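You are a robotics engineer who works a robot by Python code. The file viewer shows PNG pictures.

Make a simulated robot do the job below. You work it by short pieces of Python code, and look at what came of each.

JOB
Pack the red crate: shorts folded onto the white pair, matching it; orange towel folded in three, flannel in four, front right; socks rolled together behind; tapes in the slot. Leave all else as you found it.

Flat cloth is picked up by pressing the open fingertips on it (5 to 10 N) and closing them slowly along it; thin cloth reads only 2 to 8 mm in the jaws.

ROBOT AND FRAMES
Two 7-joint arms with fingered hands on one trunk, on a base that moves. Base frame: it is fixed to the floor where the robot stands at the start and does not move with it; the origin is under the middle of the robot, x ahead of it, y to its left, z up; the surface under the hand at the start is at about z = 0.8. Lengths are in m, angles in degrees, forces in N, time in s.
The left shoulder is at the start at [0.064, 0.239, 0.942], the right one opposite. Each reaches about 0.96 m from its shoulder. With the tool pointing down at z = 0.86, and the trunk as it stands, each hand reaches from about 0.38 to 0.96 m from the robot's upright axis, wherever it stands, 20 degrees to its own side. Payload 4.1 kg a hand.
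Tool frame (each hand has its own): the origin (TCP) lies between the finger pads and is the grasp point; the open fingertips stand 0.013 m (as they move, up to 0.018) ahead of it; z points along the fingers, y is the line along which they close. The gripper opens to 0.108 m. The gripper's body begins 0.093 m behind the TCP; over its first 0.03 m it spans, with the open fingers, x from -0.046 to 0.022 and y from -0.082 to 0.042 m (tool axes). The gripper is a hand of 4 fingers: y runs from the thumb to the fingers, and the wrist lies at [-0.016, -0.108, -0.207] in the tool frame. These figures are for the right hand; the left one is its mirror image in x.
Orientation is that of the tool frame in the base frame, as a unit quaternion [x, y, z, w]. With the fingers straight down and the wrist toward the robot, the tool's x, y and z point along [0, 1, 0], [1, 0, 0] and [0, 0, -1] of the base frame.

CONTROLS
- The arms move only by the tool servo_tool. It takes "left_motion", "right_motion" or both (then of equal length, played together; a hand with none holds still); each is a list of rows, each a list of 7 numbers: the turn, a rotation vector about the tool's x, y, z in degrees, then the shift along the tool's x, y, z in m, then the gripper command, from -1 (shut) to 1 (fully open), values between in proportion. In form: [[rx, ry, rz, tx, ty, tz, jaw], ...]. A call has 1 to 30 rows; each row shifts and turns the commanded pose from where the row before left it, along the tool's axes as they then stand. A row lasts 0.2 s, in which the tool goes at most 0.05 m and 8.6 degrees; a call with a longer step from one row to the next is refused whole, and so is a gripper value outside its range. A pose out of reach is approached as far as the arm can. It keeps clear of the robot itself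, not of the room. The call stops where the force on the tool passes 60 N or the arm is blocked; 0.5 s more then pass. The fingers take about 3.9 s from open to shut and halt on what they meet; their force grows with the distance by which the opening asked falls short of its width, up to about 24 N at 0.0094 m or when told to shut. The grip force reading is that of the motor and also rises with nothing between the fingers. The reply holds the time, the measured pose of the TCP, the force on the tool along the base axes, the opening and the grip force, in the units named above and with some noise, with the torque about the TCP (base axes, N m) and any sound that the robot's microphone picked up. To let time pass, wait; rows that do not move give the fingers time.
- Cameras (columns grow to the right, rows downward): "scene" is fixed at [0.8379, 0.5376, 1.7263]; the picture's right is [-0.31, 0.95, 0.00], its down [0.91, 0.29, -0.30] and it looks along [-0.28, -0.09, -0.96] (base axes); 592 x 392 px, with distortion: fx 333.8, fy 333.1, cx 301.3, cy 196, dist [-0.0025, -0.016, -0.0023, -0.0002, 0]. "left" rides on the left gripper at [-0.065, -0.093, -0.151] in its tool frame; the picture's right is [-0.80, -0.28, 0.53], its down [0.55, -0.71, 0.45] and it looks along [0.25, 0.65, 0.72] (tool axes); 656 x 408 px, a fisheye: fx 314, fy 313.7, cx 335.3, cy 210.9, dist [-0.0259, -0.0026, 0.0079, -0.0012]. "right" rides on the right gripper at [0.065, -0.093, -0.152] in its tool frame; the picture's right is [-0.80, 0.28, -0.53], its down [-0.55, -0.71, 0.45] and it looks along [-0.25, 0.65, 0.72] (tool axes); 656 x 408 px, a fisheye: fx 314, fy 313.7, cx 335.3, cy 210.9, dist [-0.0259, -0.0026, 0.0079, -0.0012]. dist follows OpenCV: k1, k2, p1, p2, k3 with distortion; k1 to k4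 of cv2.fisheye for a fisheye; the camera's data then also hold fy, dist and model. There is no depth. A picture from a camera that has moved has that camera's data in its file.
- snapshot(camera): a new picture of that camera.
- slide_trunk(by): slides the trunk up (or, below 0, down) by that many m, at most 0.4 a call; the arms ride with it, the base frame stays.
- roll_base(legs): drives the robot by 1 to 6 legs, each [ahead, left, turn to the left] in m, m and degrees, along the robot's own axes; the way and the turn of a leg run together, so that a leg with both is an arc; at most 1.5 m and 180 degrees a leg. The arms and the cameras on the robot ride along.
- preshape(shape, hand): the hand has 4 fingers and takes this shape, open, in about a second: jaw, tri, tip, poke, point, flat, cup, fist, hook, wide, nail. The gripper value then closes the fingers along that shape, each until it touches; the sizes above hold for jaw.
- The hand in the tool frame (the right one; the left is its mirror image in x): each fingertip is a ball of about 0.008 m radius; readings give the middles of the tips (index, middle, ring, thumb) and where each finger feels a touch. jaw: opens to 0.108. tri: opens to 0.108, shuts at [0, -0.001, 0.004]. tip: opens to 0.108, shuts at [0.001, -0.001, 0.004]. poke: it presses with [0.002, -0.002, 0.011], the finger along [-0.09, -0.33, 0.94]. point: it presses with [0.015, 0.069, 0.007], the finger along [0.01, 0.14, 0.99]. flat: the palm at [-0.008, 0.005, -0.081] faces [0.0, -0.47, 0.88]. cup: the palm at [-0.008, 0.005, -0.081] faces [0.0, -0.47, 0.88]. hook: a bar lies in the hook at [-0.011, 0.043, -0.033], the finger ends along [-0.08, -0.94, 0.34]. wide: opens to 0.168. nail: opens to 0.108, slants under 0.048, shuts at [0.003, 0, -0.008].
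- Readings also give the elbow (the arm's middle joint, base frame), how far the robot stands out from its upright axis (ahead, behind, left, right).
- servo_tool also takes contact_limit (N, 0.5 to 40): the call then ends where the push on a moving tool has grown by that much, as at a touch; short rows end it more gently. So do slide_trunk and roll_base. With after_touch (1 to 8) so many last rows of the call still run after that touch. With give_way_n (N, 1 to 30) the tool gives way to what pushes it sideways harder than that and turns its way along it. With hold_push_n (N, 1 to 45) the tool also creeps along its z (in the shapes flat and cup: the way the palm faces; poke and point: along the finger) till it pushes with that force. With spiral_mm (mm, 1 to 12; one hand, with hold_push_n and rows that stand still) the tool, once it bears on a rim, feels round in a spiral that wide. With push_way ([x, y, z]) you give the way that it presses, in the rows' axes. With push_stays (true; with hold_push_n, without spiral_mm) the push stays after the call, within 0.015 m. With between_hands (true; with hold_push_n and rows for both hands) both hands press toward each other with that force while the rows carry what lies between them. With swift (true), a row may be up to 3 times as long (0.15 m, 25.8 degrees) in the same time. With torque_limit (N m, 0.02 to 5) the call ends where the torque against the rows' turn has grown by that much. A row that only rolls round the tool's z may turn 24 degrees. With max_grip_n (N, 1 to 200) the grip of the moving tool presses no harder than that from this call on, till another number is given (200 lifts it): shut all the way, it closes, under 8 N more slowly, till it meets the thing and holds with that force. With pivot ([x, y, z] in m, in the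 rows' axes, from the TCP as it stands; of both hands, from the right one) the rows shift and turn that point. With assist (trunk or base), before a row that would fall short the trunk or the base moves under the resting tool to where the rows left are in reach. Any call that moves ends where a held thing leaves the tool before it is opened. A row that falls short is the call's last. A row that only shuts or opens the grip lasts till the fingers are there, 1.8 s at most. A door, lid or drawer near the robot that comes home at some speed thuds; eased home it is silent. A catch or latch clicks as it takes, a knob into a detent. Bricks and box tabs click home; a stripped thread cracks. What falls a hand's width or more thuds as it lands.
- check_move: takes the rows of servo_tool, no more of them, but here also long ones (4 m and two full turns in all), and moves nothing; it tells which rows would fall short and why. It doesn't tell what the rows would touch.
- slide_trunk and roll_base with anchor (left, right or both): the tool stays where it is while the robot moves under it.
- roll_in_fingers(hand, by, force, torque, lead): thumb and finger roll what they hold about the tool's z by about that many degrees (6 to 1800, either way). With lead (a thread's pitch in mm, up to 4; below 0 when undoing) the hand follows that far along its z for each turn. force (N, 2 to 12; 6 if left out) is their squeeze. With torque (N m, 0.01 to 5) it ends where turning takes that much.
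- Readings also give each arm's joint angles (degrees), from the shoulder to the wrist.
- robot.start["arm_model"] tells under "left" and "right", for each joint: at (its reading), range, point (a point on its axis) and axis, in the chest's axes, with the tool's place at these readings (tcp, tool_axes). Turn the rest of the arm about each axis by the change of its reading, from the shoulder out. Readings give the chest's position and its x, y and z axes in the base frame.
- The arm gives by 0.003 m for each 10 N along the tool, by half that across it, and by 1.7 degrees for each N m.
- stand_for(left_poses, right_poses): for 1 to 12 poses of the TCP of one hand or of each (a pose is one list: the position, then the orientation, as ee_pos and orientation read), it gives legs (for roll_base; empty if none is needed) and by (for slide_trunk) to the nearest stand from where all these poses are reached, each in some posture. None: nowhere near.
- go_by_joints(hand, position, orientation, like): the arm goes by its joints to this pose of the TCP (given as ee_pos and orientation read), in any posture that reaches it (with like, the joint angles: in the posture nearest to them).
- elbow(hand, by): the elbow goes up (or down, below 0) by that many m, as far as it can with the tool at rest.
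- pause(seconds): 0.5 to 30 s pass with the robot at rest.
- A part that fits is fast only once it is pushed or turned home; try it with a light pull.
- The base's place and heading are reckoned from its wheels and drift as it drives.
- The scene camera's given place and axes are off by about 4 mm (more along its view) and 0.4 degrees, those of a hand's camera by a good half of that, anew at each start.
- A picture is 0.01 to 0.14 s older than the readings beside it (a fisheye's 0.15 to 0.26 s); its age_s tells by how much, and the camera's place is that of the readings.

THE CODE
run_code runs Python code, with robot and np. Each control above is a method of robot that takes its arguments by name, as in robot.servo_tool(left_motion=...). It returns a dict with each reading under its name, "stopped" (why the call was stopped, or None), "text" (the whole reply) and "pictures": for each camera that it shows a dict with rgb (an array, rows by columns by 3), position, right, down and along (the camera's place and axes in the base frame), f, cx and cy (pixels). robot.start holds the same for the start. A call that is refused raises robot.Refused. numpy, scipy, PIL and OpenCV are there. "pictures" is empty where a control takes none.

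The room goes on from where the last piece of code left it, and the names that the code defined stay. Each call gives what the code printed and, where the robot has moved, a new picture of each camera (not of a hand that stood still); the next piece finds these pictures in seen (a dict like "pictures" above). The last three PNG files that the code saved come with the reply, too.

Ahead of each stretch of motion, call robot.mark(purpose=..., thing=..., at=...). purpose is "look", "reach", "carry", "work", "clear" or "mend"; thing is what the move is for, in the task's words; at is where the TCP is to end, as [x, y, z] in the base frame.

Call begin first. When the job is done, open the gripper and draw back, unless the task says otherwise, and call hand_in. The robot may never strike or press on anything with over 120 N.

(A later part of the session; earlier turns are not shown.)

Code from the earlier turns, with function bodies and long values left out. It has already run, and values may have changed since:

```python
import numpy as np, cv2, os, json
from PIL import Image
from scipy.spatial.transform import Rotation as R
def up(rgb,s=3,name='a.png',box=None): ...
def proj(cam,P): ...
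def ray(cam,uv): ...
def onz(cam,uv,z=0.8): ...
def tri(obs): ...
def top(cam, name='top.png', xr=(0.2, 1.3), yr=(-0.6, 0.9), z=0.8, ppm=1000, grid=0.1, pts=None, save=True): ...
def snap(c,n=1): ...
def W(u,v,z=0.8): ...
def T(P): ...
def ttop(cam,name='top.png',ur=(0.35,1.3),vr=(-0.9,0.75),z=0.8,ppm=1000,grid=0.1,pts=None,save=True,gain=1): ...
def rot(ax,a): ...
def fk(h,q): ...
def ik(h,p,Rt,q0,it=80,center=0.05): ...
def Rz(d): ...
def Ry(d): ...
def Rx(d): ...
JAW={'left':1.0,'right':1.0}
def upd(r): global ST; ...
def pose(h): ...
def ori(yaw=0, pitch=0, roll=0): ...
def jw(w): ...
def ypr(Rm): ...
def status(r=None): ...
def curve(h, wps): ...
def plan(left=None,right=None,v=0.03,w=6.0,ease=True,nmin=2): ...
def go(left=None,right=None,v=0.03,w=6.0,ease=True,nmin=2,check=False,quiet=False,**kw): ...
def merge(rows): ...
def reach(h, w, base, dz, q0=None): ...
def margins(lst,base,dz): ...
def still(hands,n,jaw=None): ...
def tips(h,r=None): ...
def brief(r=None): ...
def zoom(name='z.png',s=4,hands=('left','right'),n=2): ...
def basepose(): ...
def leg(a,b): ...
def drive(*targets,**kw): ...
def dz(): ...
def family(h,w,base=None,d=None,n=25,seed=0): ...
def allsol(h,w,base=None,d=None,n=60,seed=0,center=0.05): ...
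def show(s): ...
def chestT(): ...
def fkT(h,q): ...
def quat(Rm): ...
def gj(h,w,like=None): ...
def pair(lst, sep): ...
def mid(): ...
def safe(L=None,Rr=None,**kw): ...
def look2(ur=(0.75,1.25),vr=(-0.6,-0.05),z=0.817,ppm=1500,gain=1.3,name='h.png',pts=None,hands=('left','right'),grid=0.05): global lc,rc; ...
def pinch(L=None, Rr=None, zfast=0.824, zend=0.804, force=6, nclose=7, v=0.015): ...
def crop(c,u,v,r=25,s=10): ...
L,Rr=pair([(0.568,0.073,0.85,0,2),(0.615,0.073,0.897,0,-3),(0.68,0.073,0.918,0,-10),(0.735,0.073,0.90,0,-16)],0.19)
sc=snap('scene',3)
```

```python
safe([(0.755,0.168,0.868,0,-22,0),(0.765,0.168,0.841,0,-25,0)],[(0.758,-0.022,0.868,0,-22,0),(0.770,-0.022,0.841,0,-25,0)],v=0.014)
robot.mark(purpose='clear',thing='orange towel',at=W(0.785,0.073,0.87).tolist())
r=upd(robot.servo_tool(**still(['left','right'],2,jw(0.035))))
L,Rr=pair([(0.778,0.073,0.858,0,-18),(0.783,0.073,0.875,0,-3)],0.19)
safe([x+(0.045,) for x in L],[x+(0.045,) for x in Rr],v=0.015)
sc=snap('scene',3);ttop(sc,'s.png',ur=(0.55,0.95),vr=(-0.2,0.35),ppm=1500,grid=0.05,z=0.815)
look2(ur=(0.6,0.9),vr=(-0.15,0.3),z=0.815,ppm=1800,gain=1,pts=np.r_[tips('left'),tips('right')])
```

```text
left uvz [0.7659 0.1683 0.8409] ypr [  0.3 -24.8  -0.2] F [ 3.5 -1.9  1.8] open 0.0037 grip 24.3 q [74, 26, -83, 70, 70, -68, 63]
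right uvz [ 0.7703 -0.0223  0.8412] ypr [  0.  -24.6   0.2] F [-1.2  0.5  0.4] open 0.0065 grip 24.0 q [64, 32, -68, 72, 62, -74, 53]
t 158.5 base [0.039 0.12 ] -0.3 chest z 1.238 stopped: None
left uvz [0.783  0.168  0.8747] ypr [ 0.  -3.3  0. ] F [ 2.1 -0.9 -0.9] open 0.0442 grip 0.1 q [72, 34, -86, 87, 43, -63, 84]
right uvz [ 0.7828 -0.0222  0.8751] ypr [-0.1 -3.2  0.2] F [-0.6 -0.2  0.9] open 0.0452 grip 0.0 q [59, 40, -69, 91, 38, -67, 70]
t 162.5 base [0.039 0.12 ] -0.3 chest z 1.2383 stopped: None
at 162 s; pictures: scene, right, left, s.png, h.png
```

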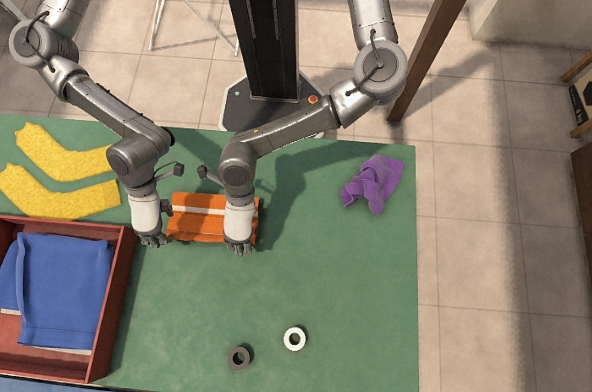

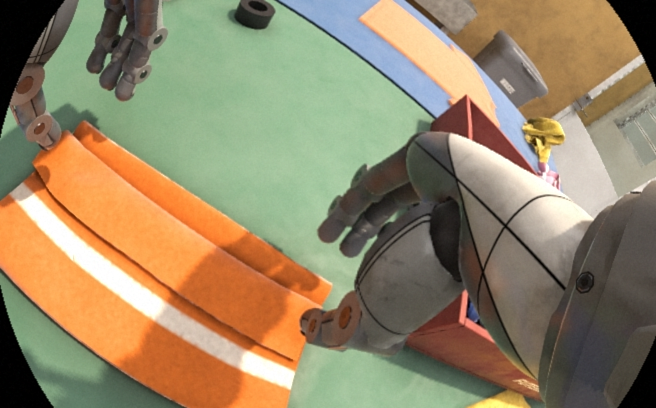

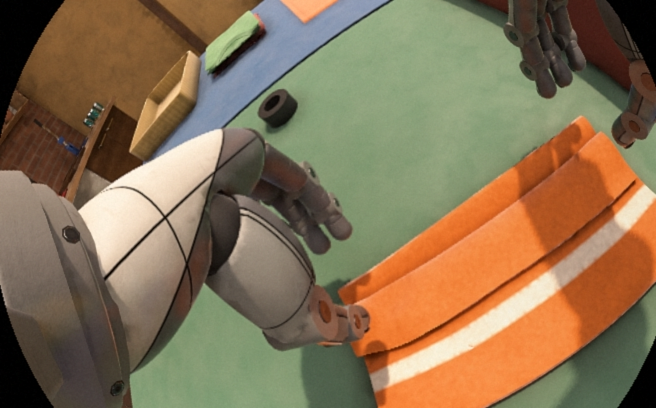

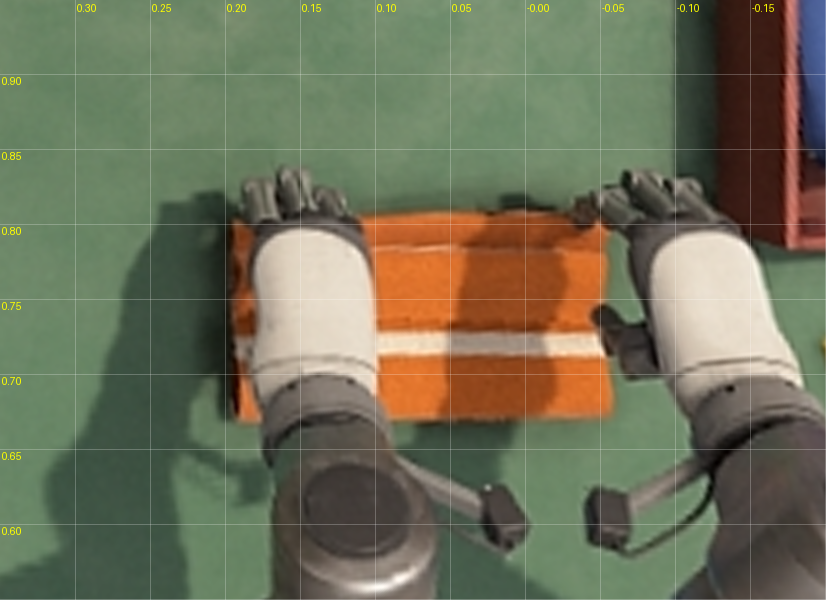

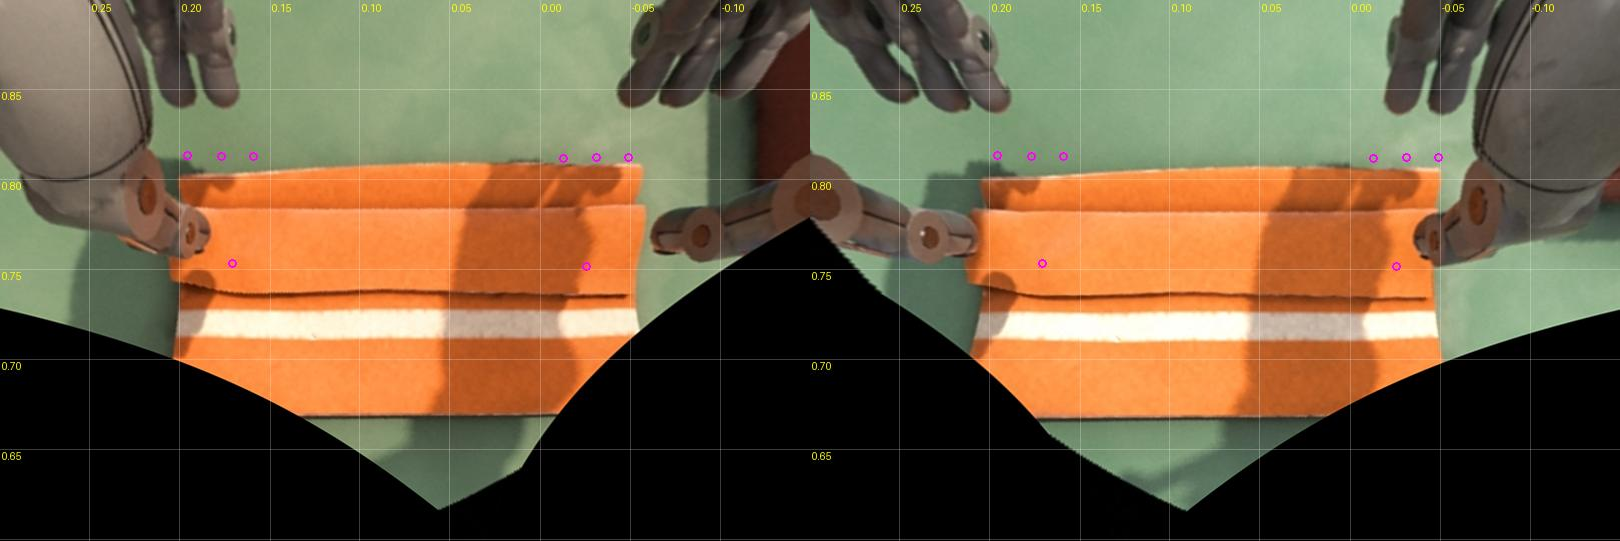

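```python
lc=snap('left',5);rc=snap('right',5);sc=snap('scene',8)
a=np.asarray(Image.fromarray(lc['rgb']).crop((536,90,656,230)).resize((840,980),Image.BICUBIC))
b=np.asarray(Image.fromarray(rc['rgb']).crop((0,100,120,240)).resize((840,980),Image.BICUBIC))
Image.fromarray(np.hstack([a,b])).save('a.png')
up(sc['rgb'],12,'s.png',box=(155,180,275,255))
```

```text
at 162 s; pictures: a.png, s.png
```

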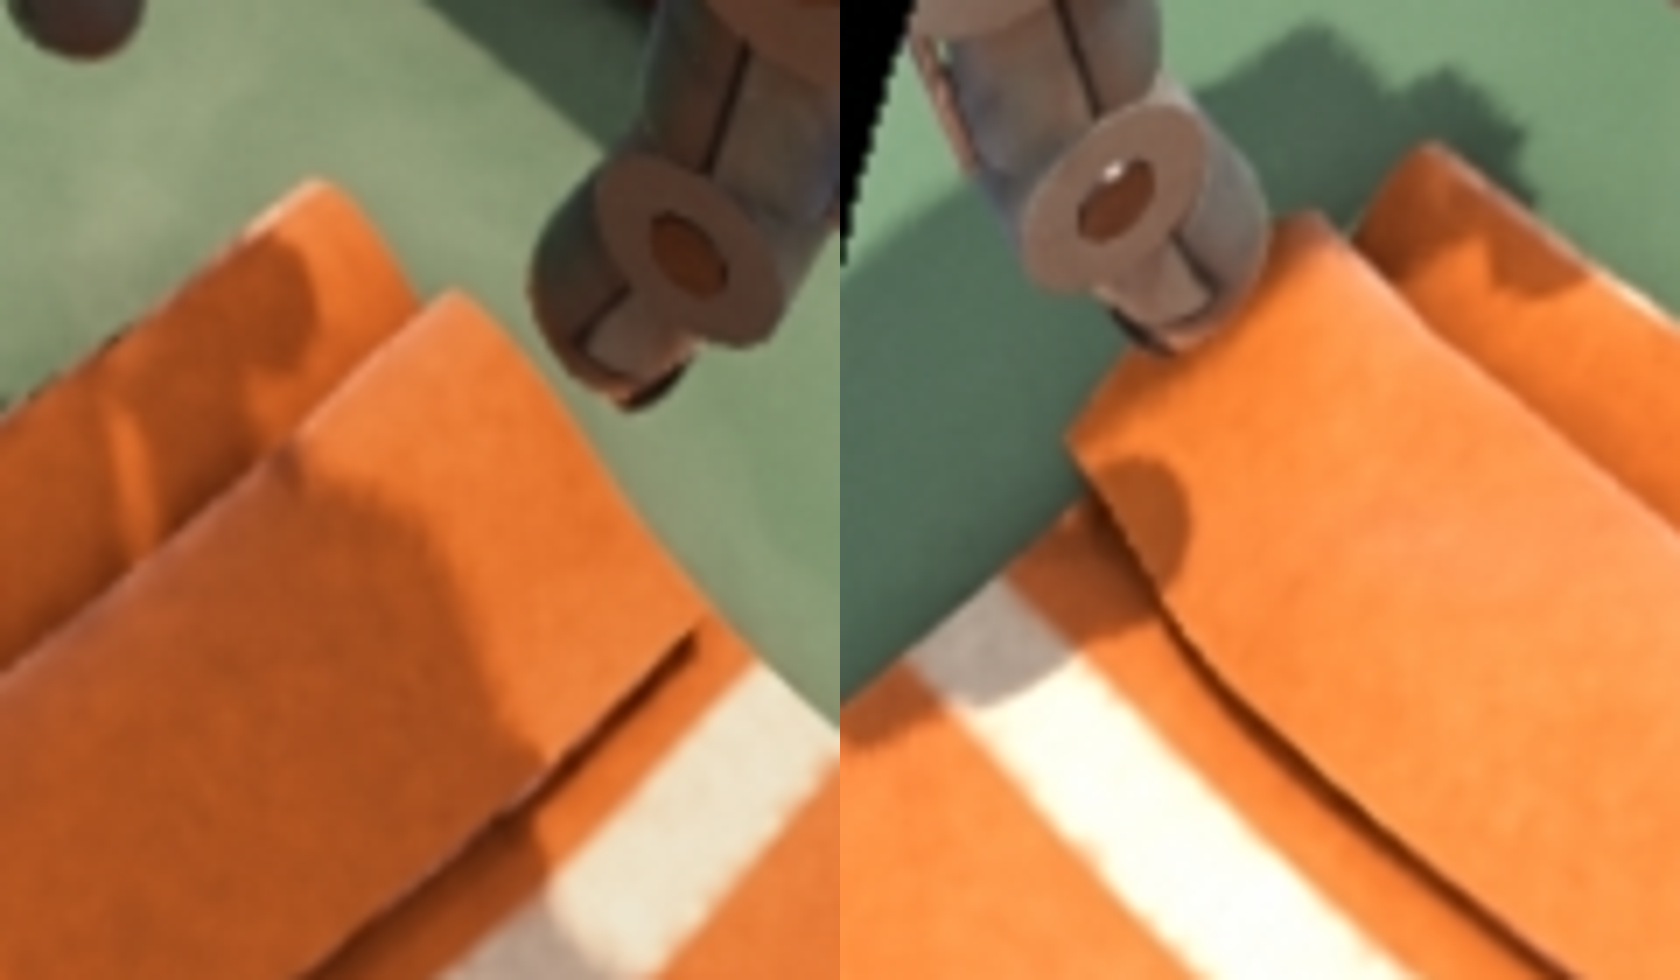

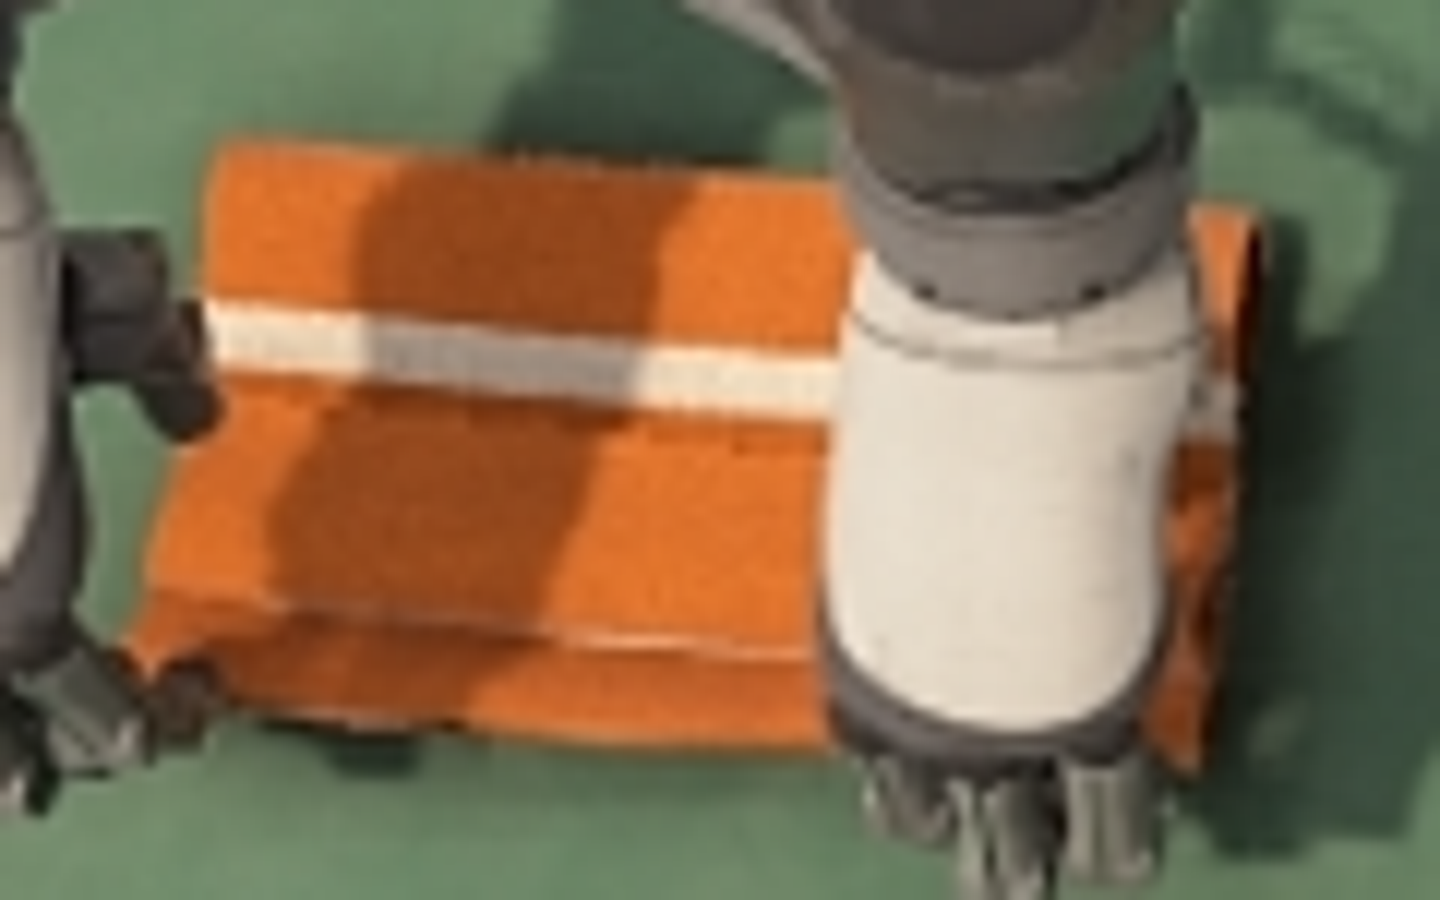

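```python
robot.mark(purpose='mend',thing='orange towel: brush out the turned-back edge',at=W(0.84,0.073,0.86).tolist())
L,Rr=pair([(0.755,0.073,0.868,0,16),(0.746,0.073,0.8385,0,25)],0.182)
safe([x+(0.06,) for x in L],[x+(0.06,) for x in Rr],v=0.012,w=5)
print(tips('left'),tips('right'))
L,Rr=pair([(0.78,0.073,0.839,0,25),(0.815,0.073,0.845,0,25),(0.84,0.073,0.86,0,25)],0.182)
safe(L,Rr,v=0.01)
sc=snap('scene',3);ttop(sc,'s.png',ur=(0.55,0.95),vr=(-0.2,0.35),ppm=1500,grid=0.05,z=0.812)
look2(ur=(0.65,0.95),vr=(-0.15,0.3),z=0.812,ppm=1800,gain=1,pts=np.r_[tips('left'),tips('right')])
```

```text
left uvz [0.7466 0.1638 0.8383] ypr [-0.2 24.8  0.3] F [0.5 3.4 2.9] open 0.0598 grip 0.1 q [59, 34, -93, 94, -5, -70, 109]
right uvz [ 0.7456 -0.0182  0.8384] ypr [-0.1 25.1  0. ] F [-0.5 -1.2  3. ] open 0.0595 grip 0.1 q [42, 40, -72, 97, -13, -62, 92]
t 165.5 base [0.039 0.12 ] -0.3 chest z 1.2373 stopped: None
[[0.7821 0.1548 0.8507]
 [0.7821 0.1734 0.8497]
 [0.7809 0.192  0.8543]
 [0.7129 0.1679 0.8194]] [[ 0.7821 -0.0085  0.8511]
 [ 0.7806 -0.0274  0.8508]
 [ 0.7804 -0.0466  0.8546]
 [ 0.7124 -0.0216  0.8192]]
left uvz [0.8398 0.1637 0.8599] ypr [ 0.  25.2 -0.2] F [0.3 2.3 0.7] open 0.0595 grip 0.1 q [64, 30, -91, 78, 0, -58, 106]
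right uvz [ 0.8404 -0.0173  0.8598] ypr [-0.1 25.2  0.1] F [-1.   0.1  1.5] open 0.0598 grip 0.0 q [50, 35, -71, 81, -5, -52, 90]
t 168.4 base [0.039 0.12 ] -0.3 chest z 1.2385 stopped: None
at 168 s; pictures: scene, right, left, s.png, h.png
```

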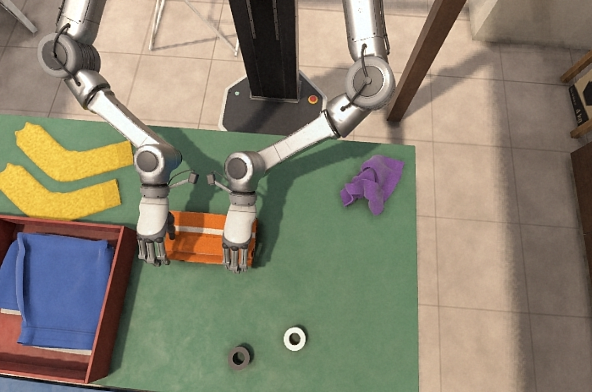

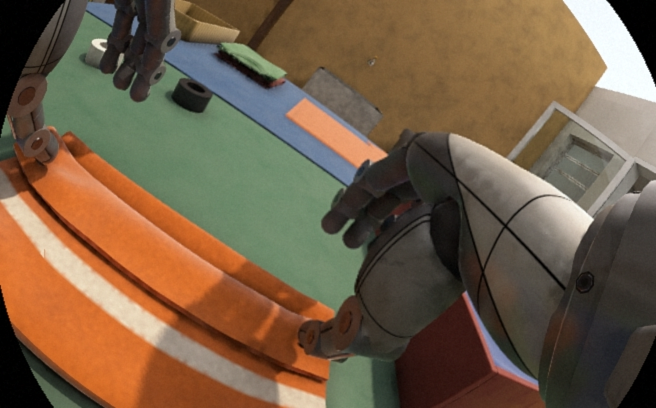

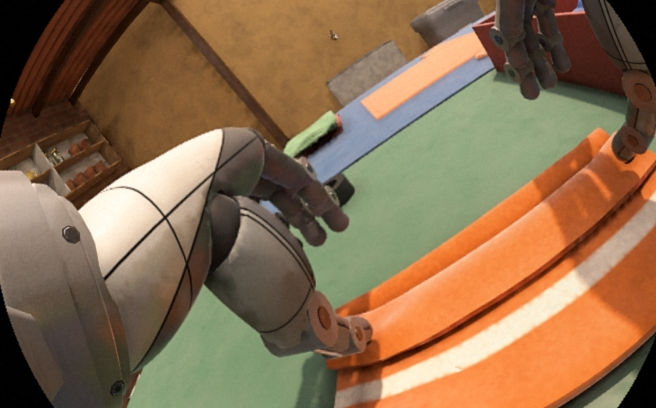

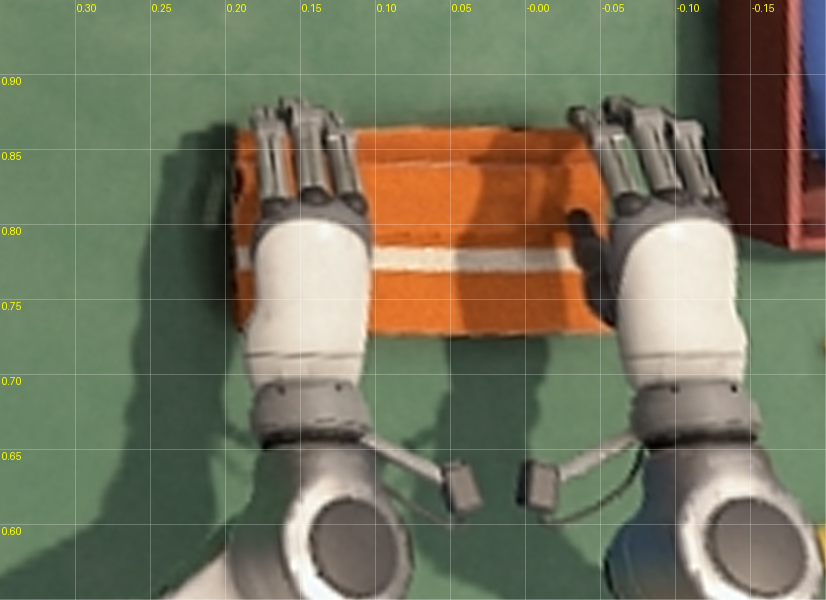

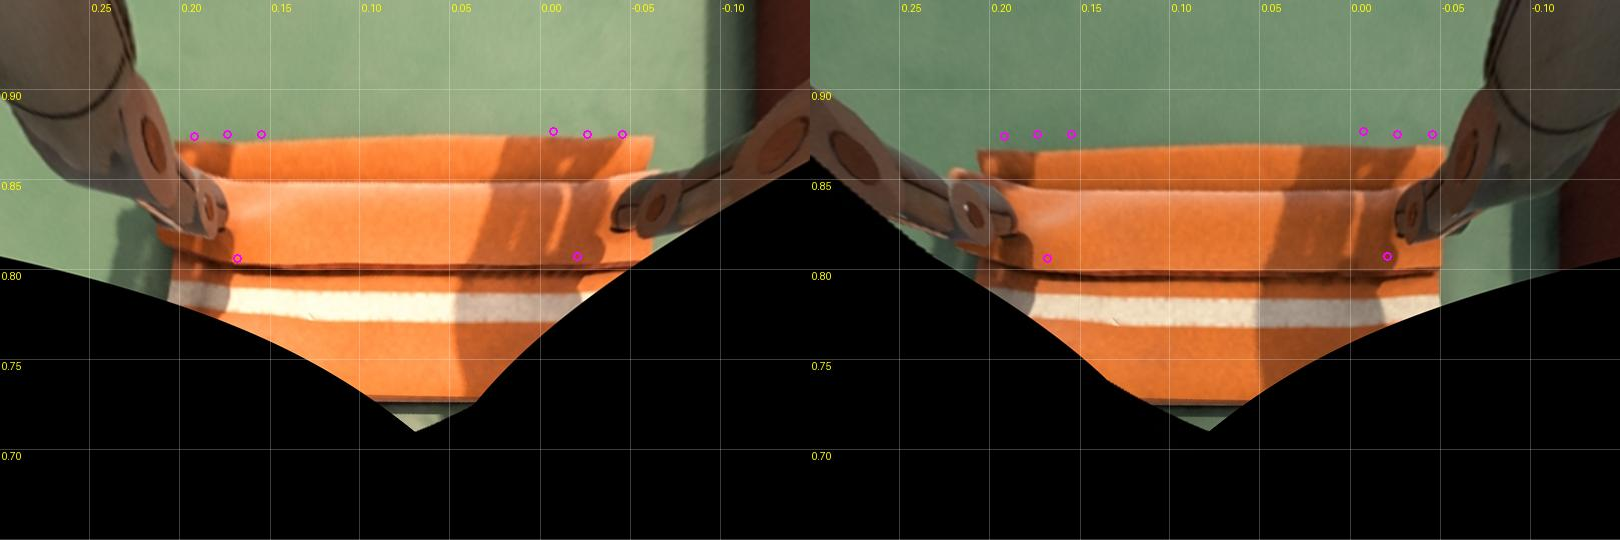

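```python
robot.mark(purpose='mend',thing='orange towel: take the turned-back edge',at=W(0.787,0.073,0.826).tolist())
L,Rr=pair([(0.822,0.073,0.868,0,28),(0.804,0.073,0.862,0,30),(0.804,0.073,0.8355,0,30)],0.19)
safe([x+(0.045,) for x in L],[x+(0.045,) for x in Rr],v=0.01,w=5);brief()
print(tips('left'),tips('right'))
zoom('z0.png')
```

```text
left uvz [0.804  0.1685 0.8366] ypr [-0.3 30.   0.3] F [0.7 1.9 2. ] open 0.0456 grip 0.1 q [59, 31, -92, 82, -11, -63, 112]
right uvz [ 0.8037 -0.0227  0.8362] ypr [ 0.3 29.7 -0.3] F [-0.7 -0.4  4.1] open 0.0442 grip 0.2 q [44, 36, -71, 85, -18, -53, 96]
t 170.7 base [0.039 0.12 ] -0.3 chest z 1.2375 stopped: None
[[0.8318 0.1587 0.8479]
 [0.8332 0.178  0.849 ]
 [0.8309 0.1962 0.8521]
 [0.7791 0.1709 0.8183]] [[ 0.8326 -0.0146  0.8466]
 [ 0.8319 -0.032   0.8476]
 [ 0.8305 -0.0496  0.8515]
 [ 0.7788 -0.0252  0.8192]]
at 171 s; pictures: scene, right, left, z0.png
```

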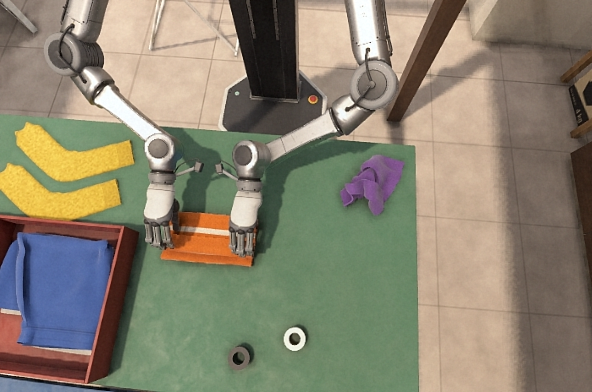

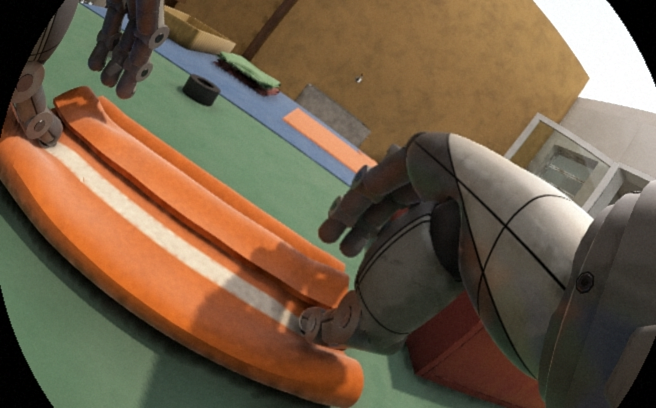

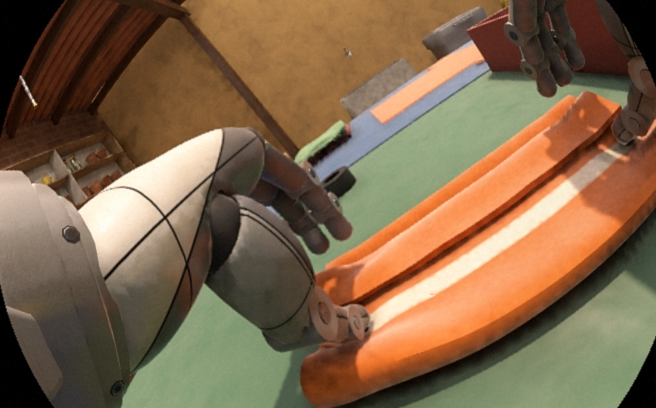

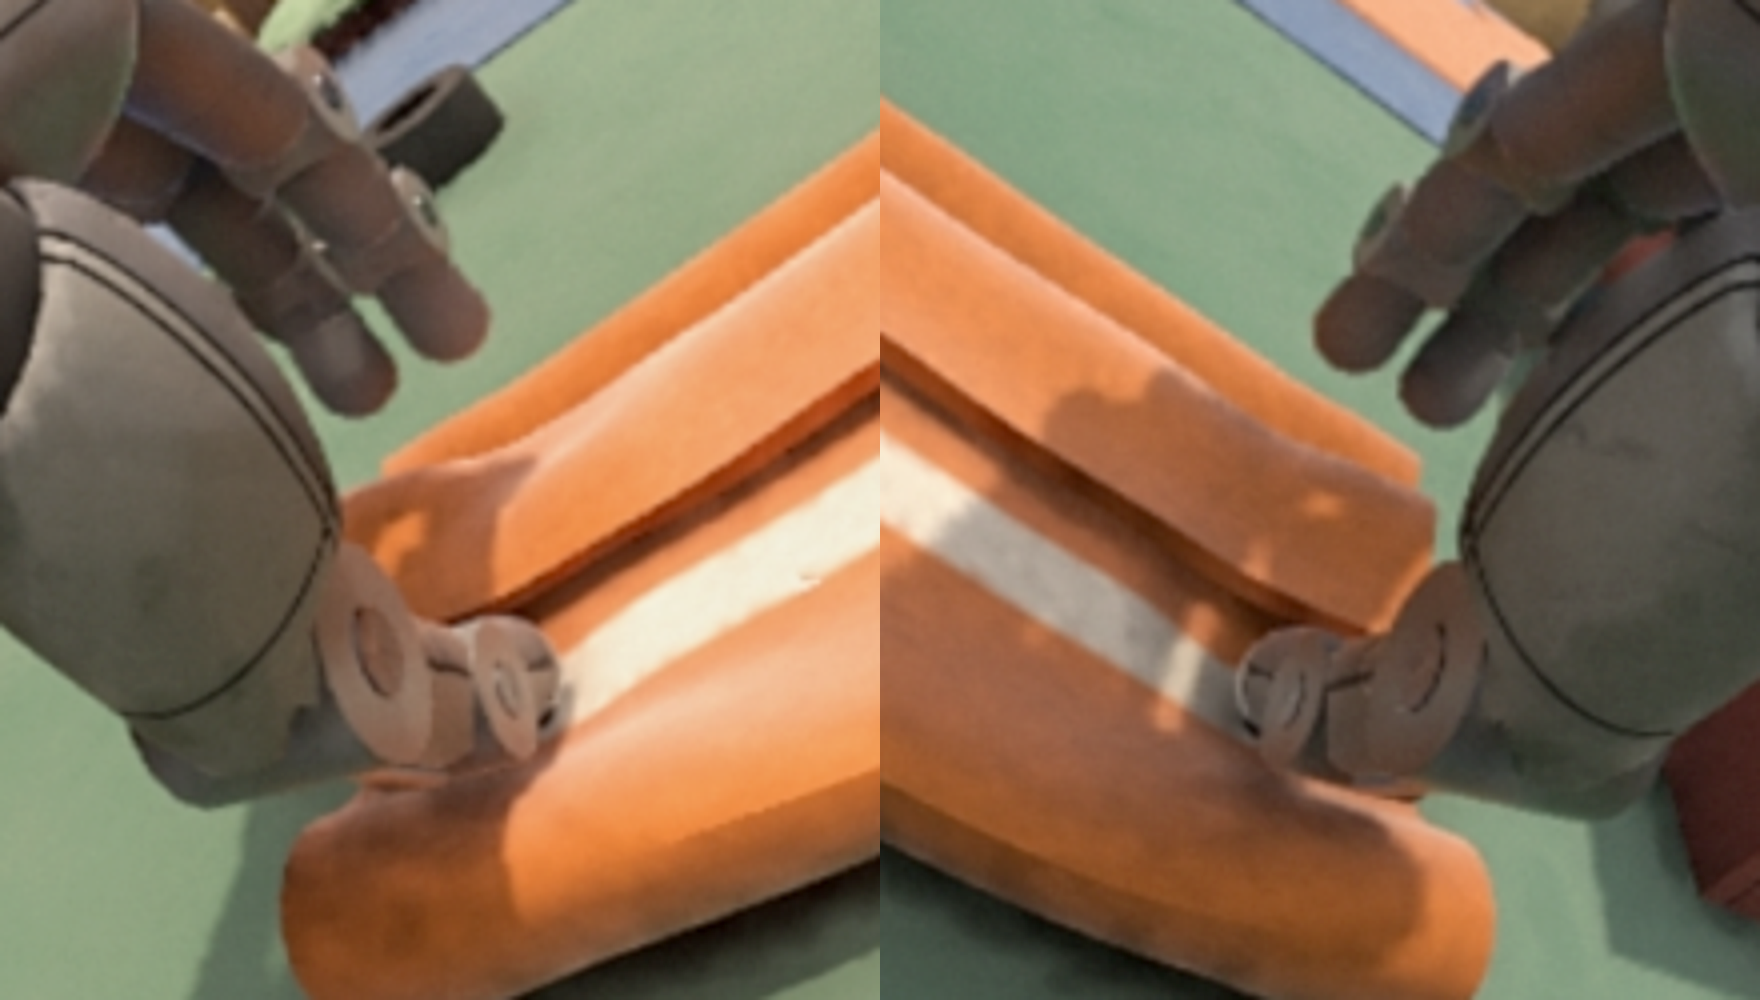

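```python
def close_about(hands,side,w_end=0.0,n=10,dpitch=0,extra=3,**kw):
    # close while the thumb (side=-1) or the fingers (side=+1) stay in place
    rows={}
    for h in hands:
        w0=(JAW[h]+1)/2*0.108;p,Rm=pose(h);a=ypr(Rm);wf=max(w_end,0.005)
        anchor=p+Rm@np.array([0,side*(w0/2+0.008),0.003]);out=[];pp,Rp=p,Rm
        for i in range(1,n+1):
            s=i/n;w=w0+(wf-w0)*s;Rn=ori(a[0],a[1]+dpitch*s,a[2]);pn=anchor-Rn@np.array([0,side*(w/2+0.008),0.003])
            out.append([*map(float,R.from_matrix(Rp.T@Rn).as_rotvec(degrees=True)),*map(float,Rp.T@(pn-pp)),jw(w0+(w_end-w0)*s)]);pp,Rp=pn,Rn
        out+=[[0,0,0,0,0,0,jw(w_end)]]*extra;rows[h+'_motion']=out;JAW[h]=jw(w_end)
    r=upd(robot.servo_tool(**rows,**kw));status();brief();return r
close_about(['left','right'],-1,n=10,dpitch=-8)
zoom('z0.png')
L,Rr=pair([(0.783,0.073,0.865,0,12)],0.19)
safe(L,Rr,v=0.008,w=3);brief()
zoom('z1.png')
```

```text
left uvz [0.787  0.1679 0.8247] ypr [-0.2 22.2 -0. ] F [0.8 1.3 2. ] open 0.0037 grip 0.1 q [61, 32, -92, 85, -1, -62, 107]
right uvz [ 0.7872 -0.0233  0.8245] ypr [ 0.6 22.1 -0.7] F [ 1.2 -1.2  3.2] open 0.0027 grip 0.0 q [46, 38, -72, 88, -7, -56, 90]
t 173.2 base [0.039 0.12 ] -0.3 chest z 1.2375 stopped: stopped in row 11 (right hand): the held thing left the tool; the commanded pose is now the measured one
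left uvz [0.7831 0.1673 0.865 ] ypr [-0.3 12.1 -0. ] F [0.9 0.8 0.2] open 0.0 grip 3.0 q [67, 35, -90, 92, 18, -64, 98]
right uvz [ 0.7833 -0.0219  0.8647] ypr [ 0.1 11.9 -0.1] F [-0.  -0.2  1.2] open 0.0 grip 3.6 q [52, 40, -71, 95, 14, -63, 81]
t 175.5 base [0.039 0.12 ] -0.3 chest z 1.2379 stopped: None
at 175 s; pictures: scene, right, left, z0.png, z1.png
```

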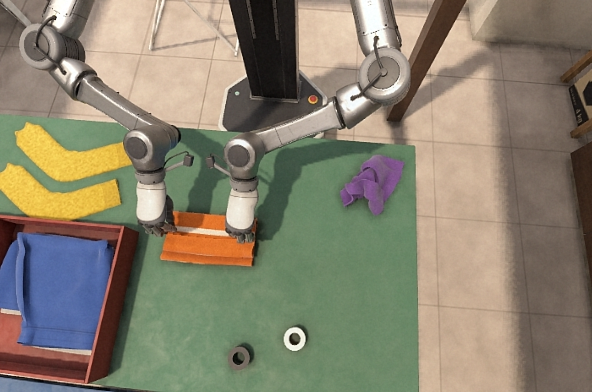

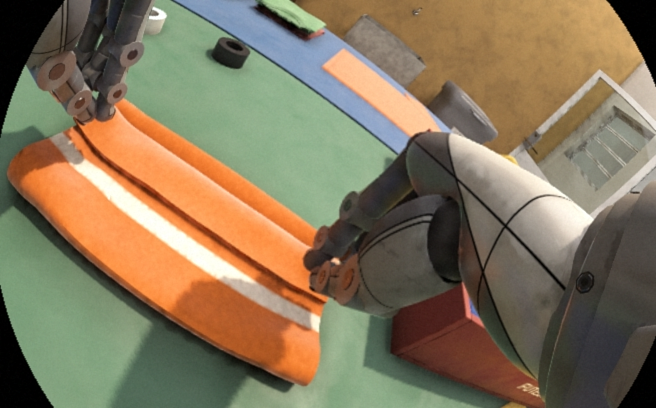

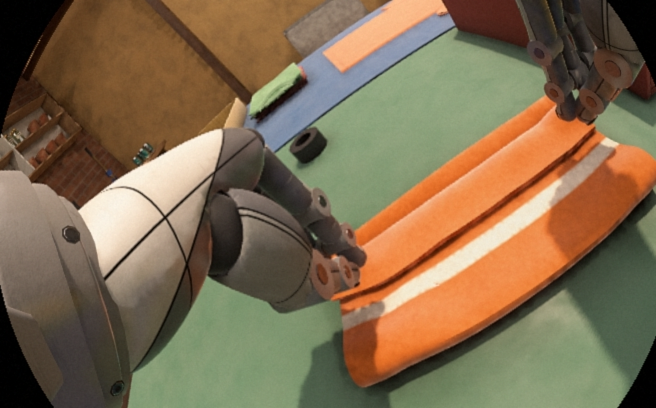

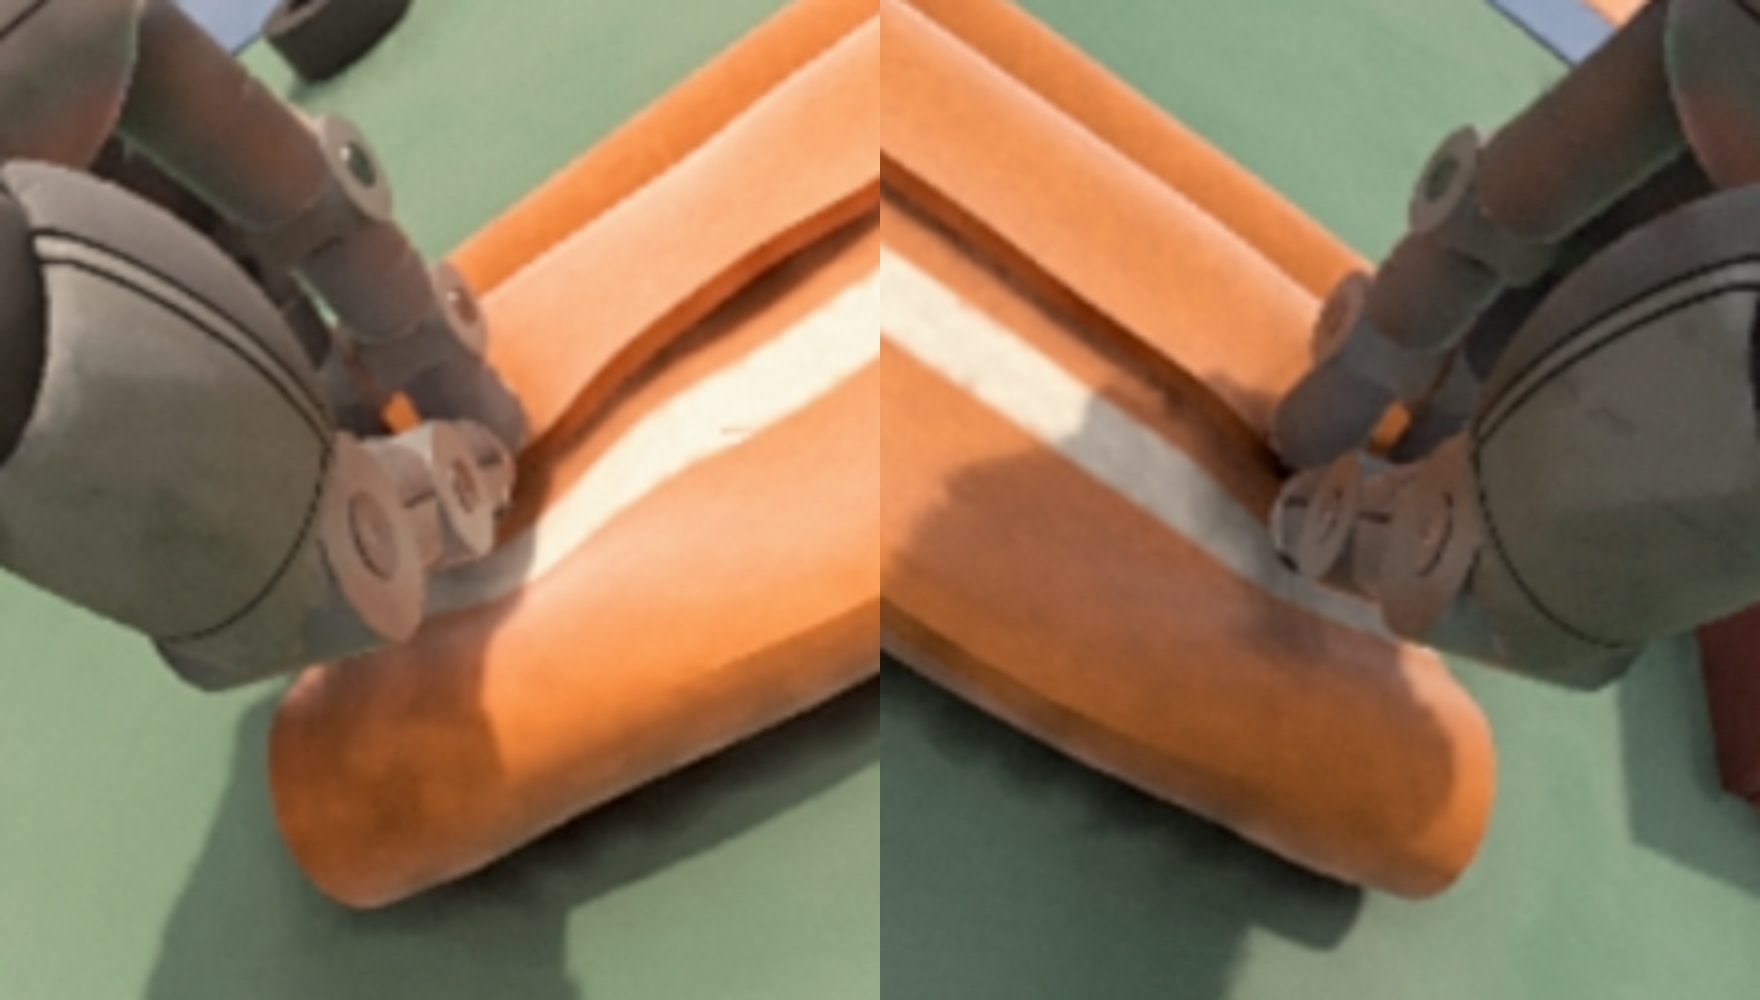

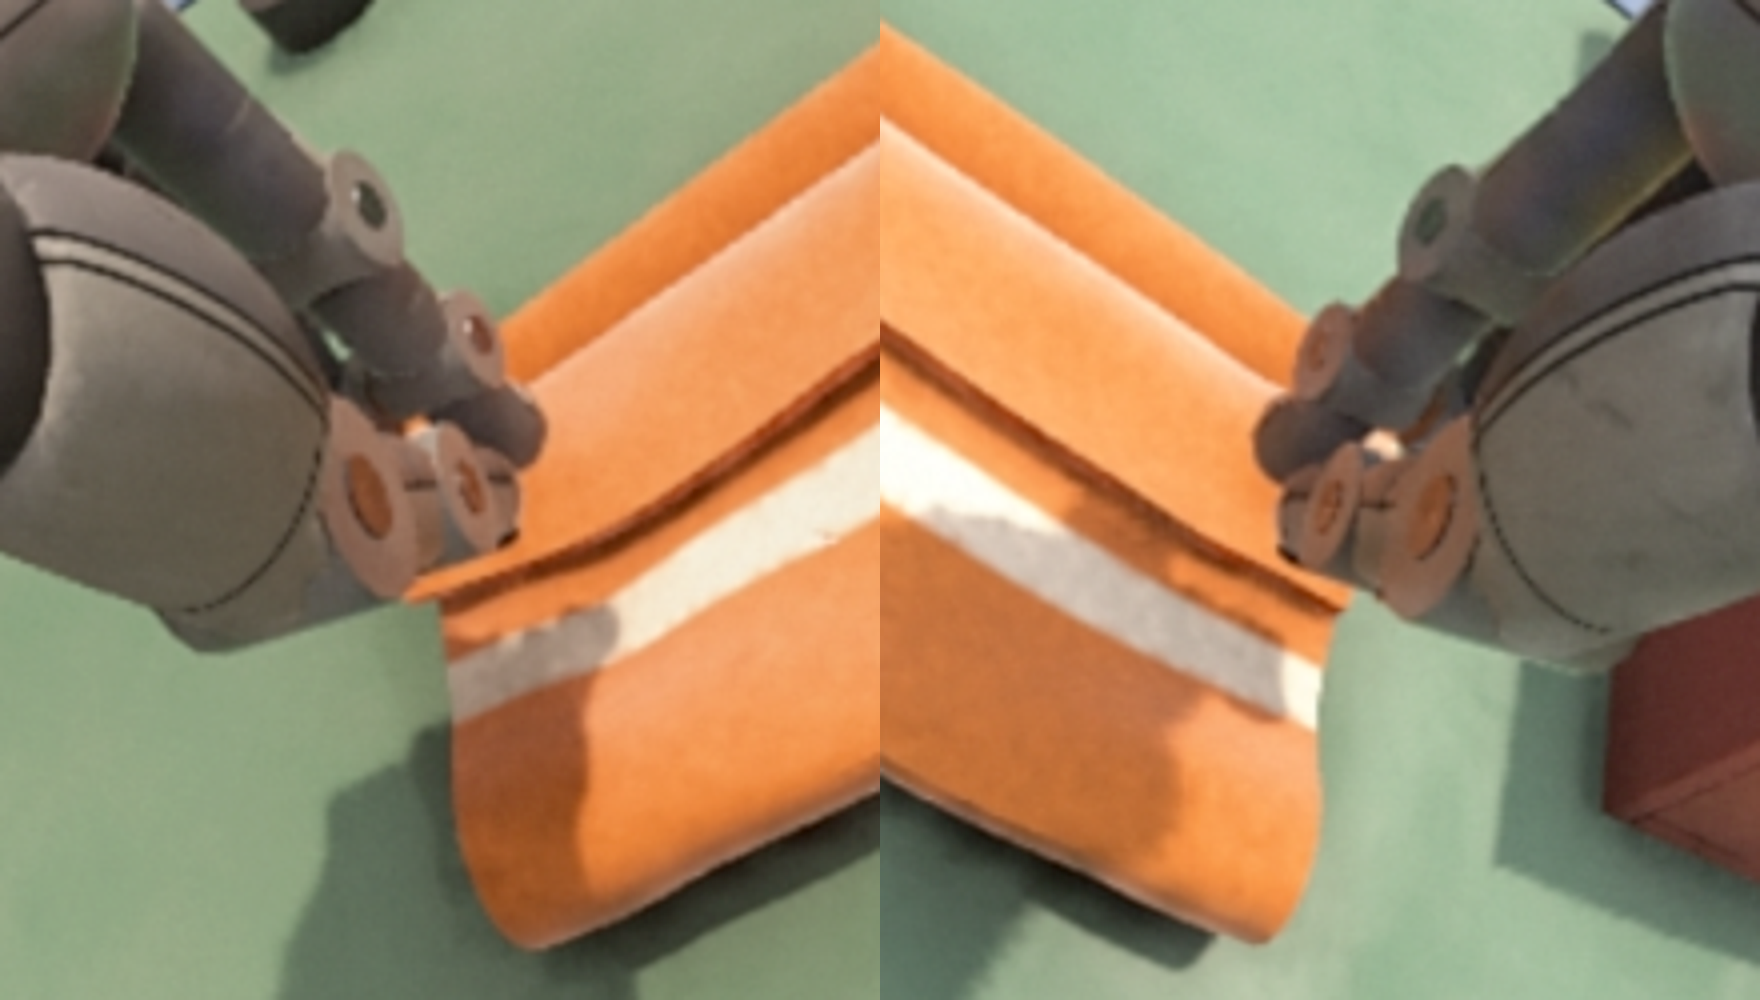

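```python
sc=snap('scene',4);ttop(sc,'s.png',ur=(0.65,0.95),vr=(-0.15,0.3),ppm=1800,grid=0.05,z=0.82)
look2(ur=(0.68,0.92),vr=(-0.1,0.25),z=0.82,ppm=2400,gain=1,grid=0.02)
```

```text
at 175 s; pictures: s.png, h.png
```

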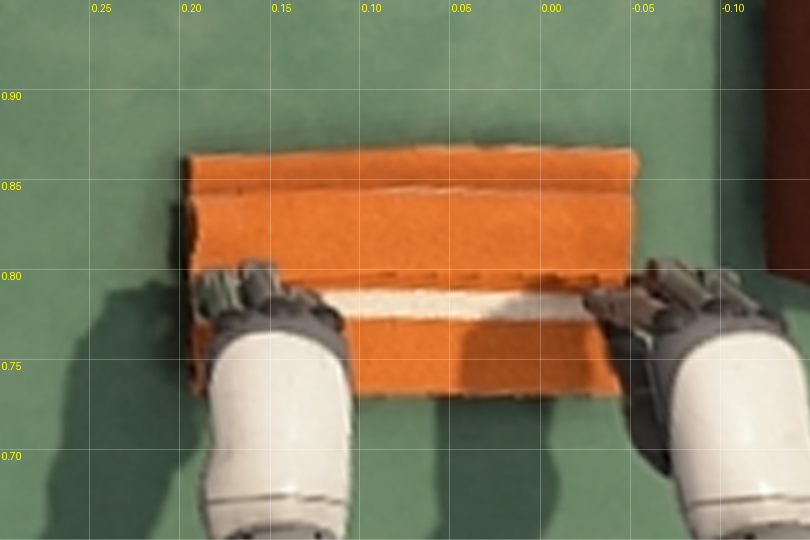

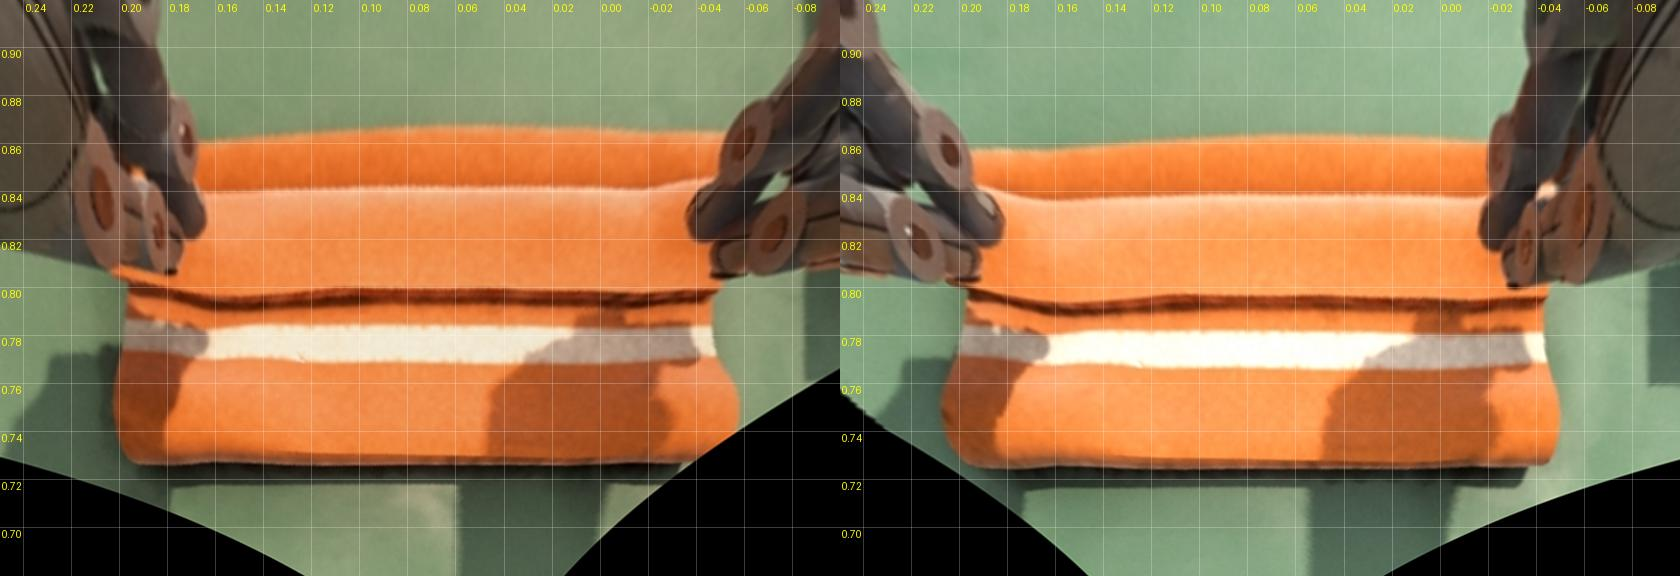

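```python
def spread_pose(ut,zt,zf,w):
    d=w+0.016;p=np.degrees(np.arcsin(np.clip((zf-zt+0.001)/d,-1,1)));a=np.radians(p)
    return (ut+d/2*np.cos(a)-0.003*np.sin(a),zt+d/2*np.sin(a)+0.003*np.cos(a),p)
def rows_from(h,poses):
    # poses: (u,v,z,yaw,pitch,roll,opening)
    pp,Rp=pose(h);out=[]
    for q in poses:
        pn,Rn=W(*q[:3]),ori(*q[3:6])
        out.append([*map(float,R.from_matrix(Rp.T@Rn).as_rotvec(degrees=True)),*map(float,Rp.T@(pn-pp)),jw(q[6])]);pp,Rp=pn,Rn
    JAW[h]=out[-1][6];return out
robot.mark(purpose='mend',thing='orange towel: push out the turned-back edge',at=W(0.815,0.073,0.825).tolist())
u,z,p=spread_pose(0.761,0.8145,0.8205,0.006)
L,Rr=pair([(u,0.073,z+0.025,0,p),(u,0.073,z,0,p)],0.182)
safe([x+(0.006,) for x in L],[x+(0.006,) for x in Rr],v=0.008,w=4)
ws=np.linspace(0.006,0.062,15)[1:]
ps=[spread_pose(0.761,0.8145,0.8205,w)+(w,) for w in ws]
r=upd(robot.servo_tool(left_motion=rows_from('left',[(u,0.164,z,0,p,0,w) for u,z,p,w in ps]),right_motion=rows_from('right',[(u,-0.018,z,0,p,0,w) for u,z,p,w in ps])));status()
print(tips('left'),tips('right'))
zoom('z0.png')
sc=snap('scene',3);ttop(sc,'s.png',ur=(0.65,0.95),vr=(-0.15,0.3),ppm=1800,grid=0.05,z=0.82)
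```

```text
left uvz [0.77   0.1644 0.8235] ypr [ 0.1 18.3  0.1] F [-0.3  1.7  6.9] open 0.0061 grip 0.0 q [61, 32, -92, 88, 4, -64, 106]
right uvz [ 0.7703 -0.0179  0.8233] ypr [-0.  18.8  0.1] F [-1.7 -0.2  6.9] open 0.0048 grip 0.1 q [46, 38, -72, 92, -2, -59, 88]
t 177.8 base [0.039 0.12 ] -0.3 chest z 1.2372 stopped: None
left uvz [0.7987 0.163  0.8225] ypr [ 0.1  4.9 -0.3] F [-1.   1.   8.4] open 0.0585 grip 6.8 q [68, 30, -91, 80, 28, -57, 93]
right uvz [ 0.7985 -0.0169  0.8224] ypr [-0.2  4.9  0.1] F [-1.7  0.2  8. ] open 0.0537 grip 6.9 q [55, 36, -73, 84, 23, -58, 77]
t 181.1 base [0.039 0.12 ] -0.3 chest z 1.2373 stopped: None
[[0.8318 0.1556 0.8213]
 [0.8368 0.1737 0.8212]
 [0.8327 0.1914 0.8244]
 [0.7618 0.1673 0.8163]] [[ 0.829  -0.0094  0.8215]
 [ 0.8345 -0.0271  0.8211]
 [ 0.8327 -0.0444  0.8241]
 [ 0.7647 -0.0195  0.8168]]
at 182 s; pictures: scene, right, left, z0.png, s.png
```

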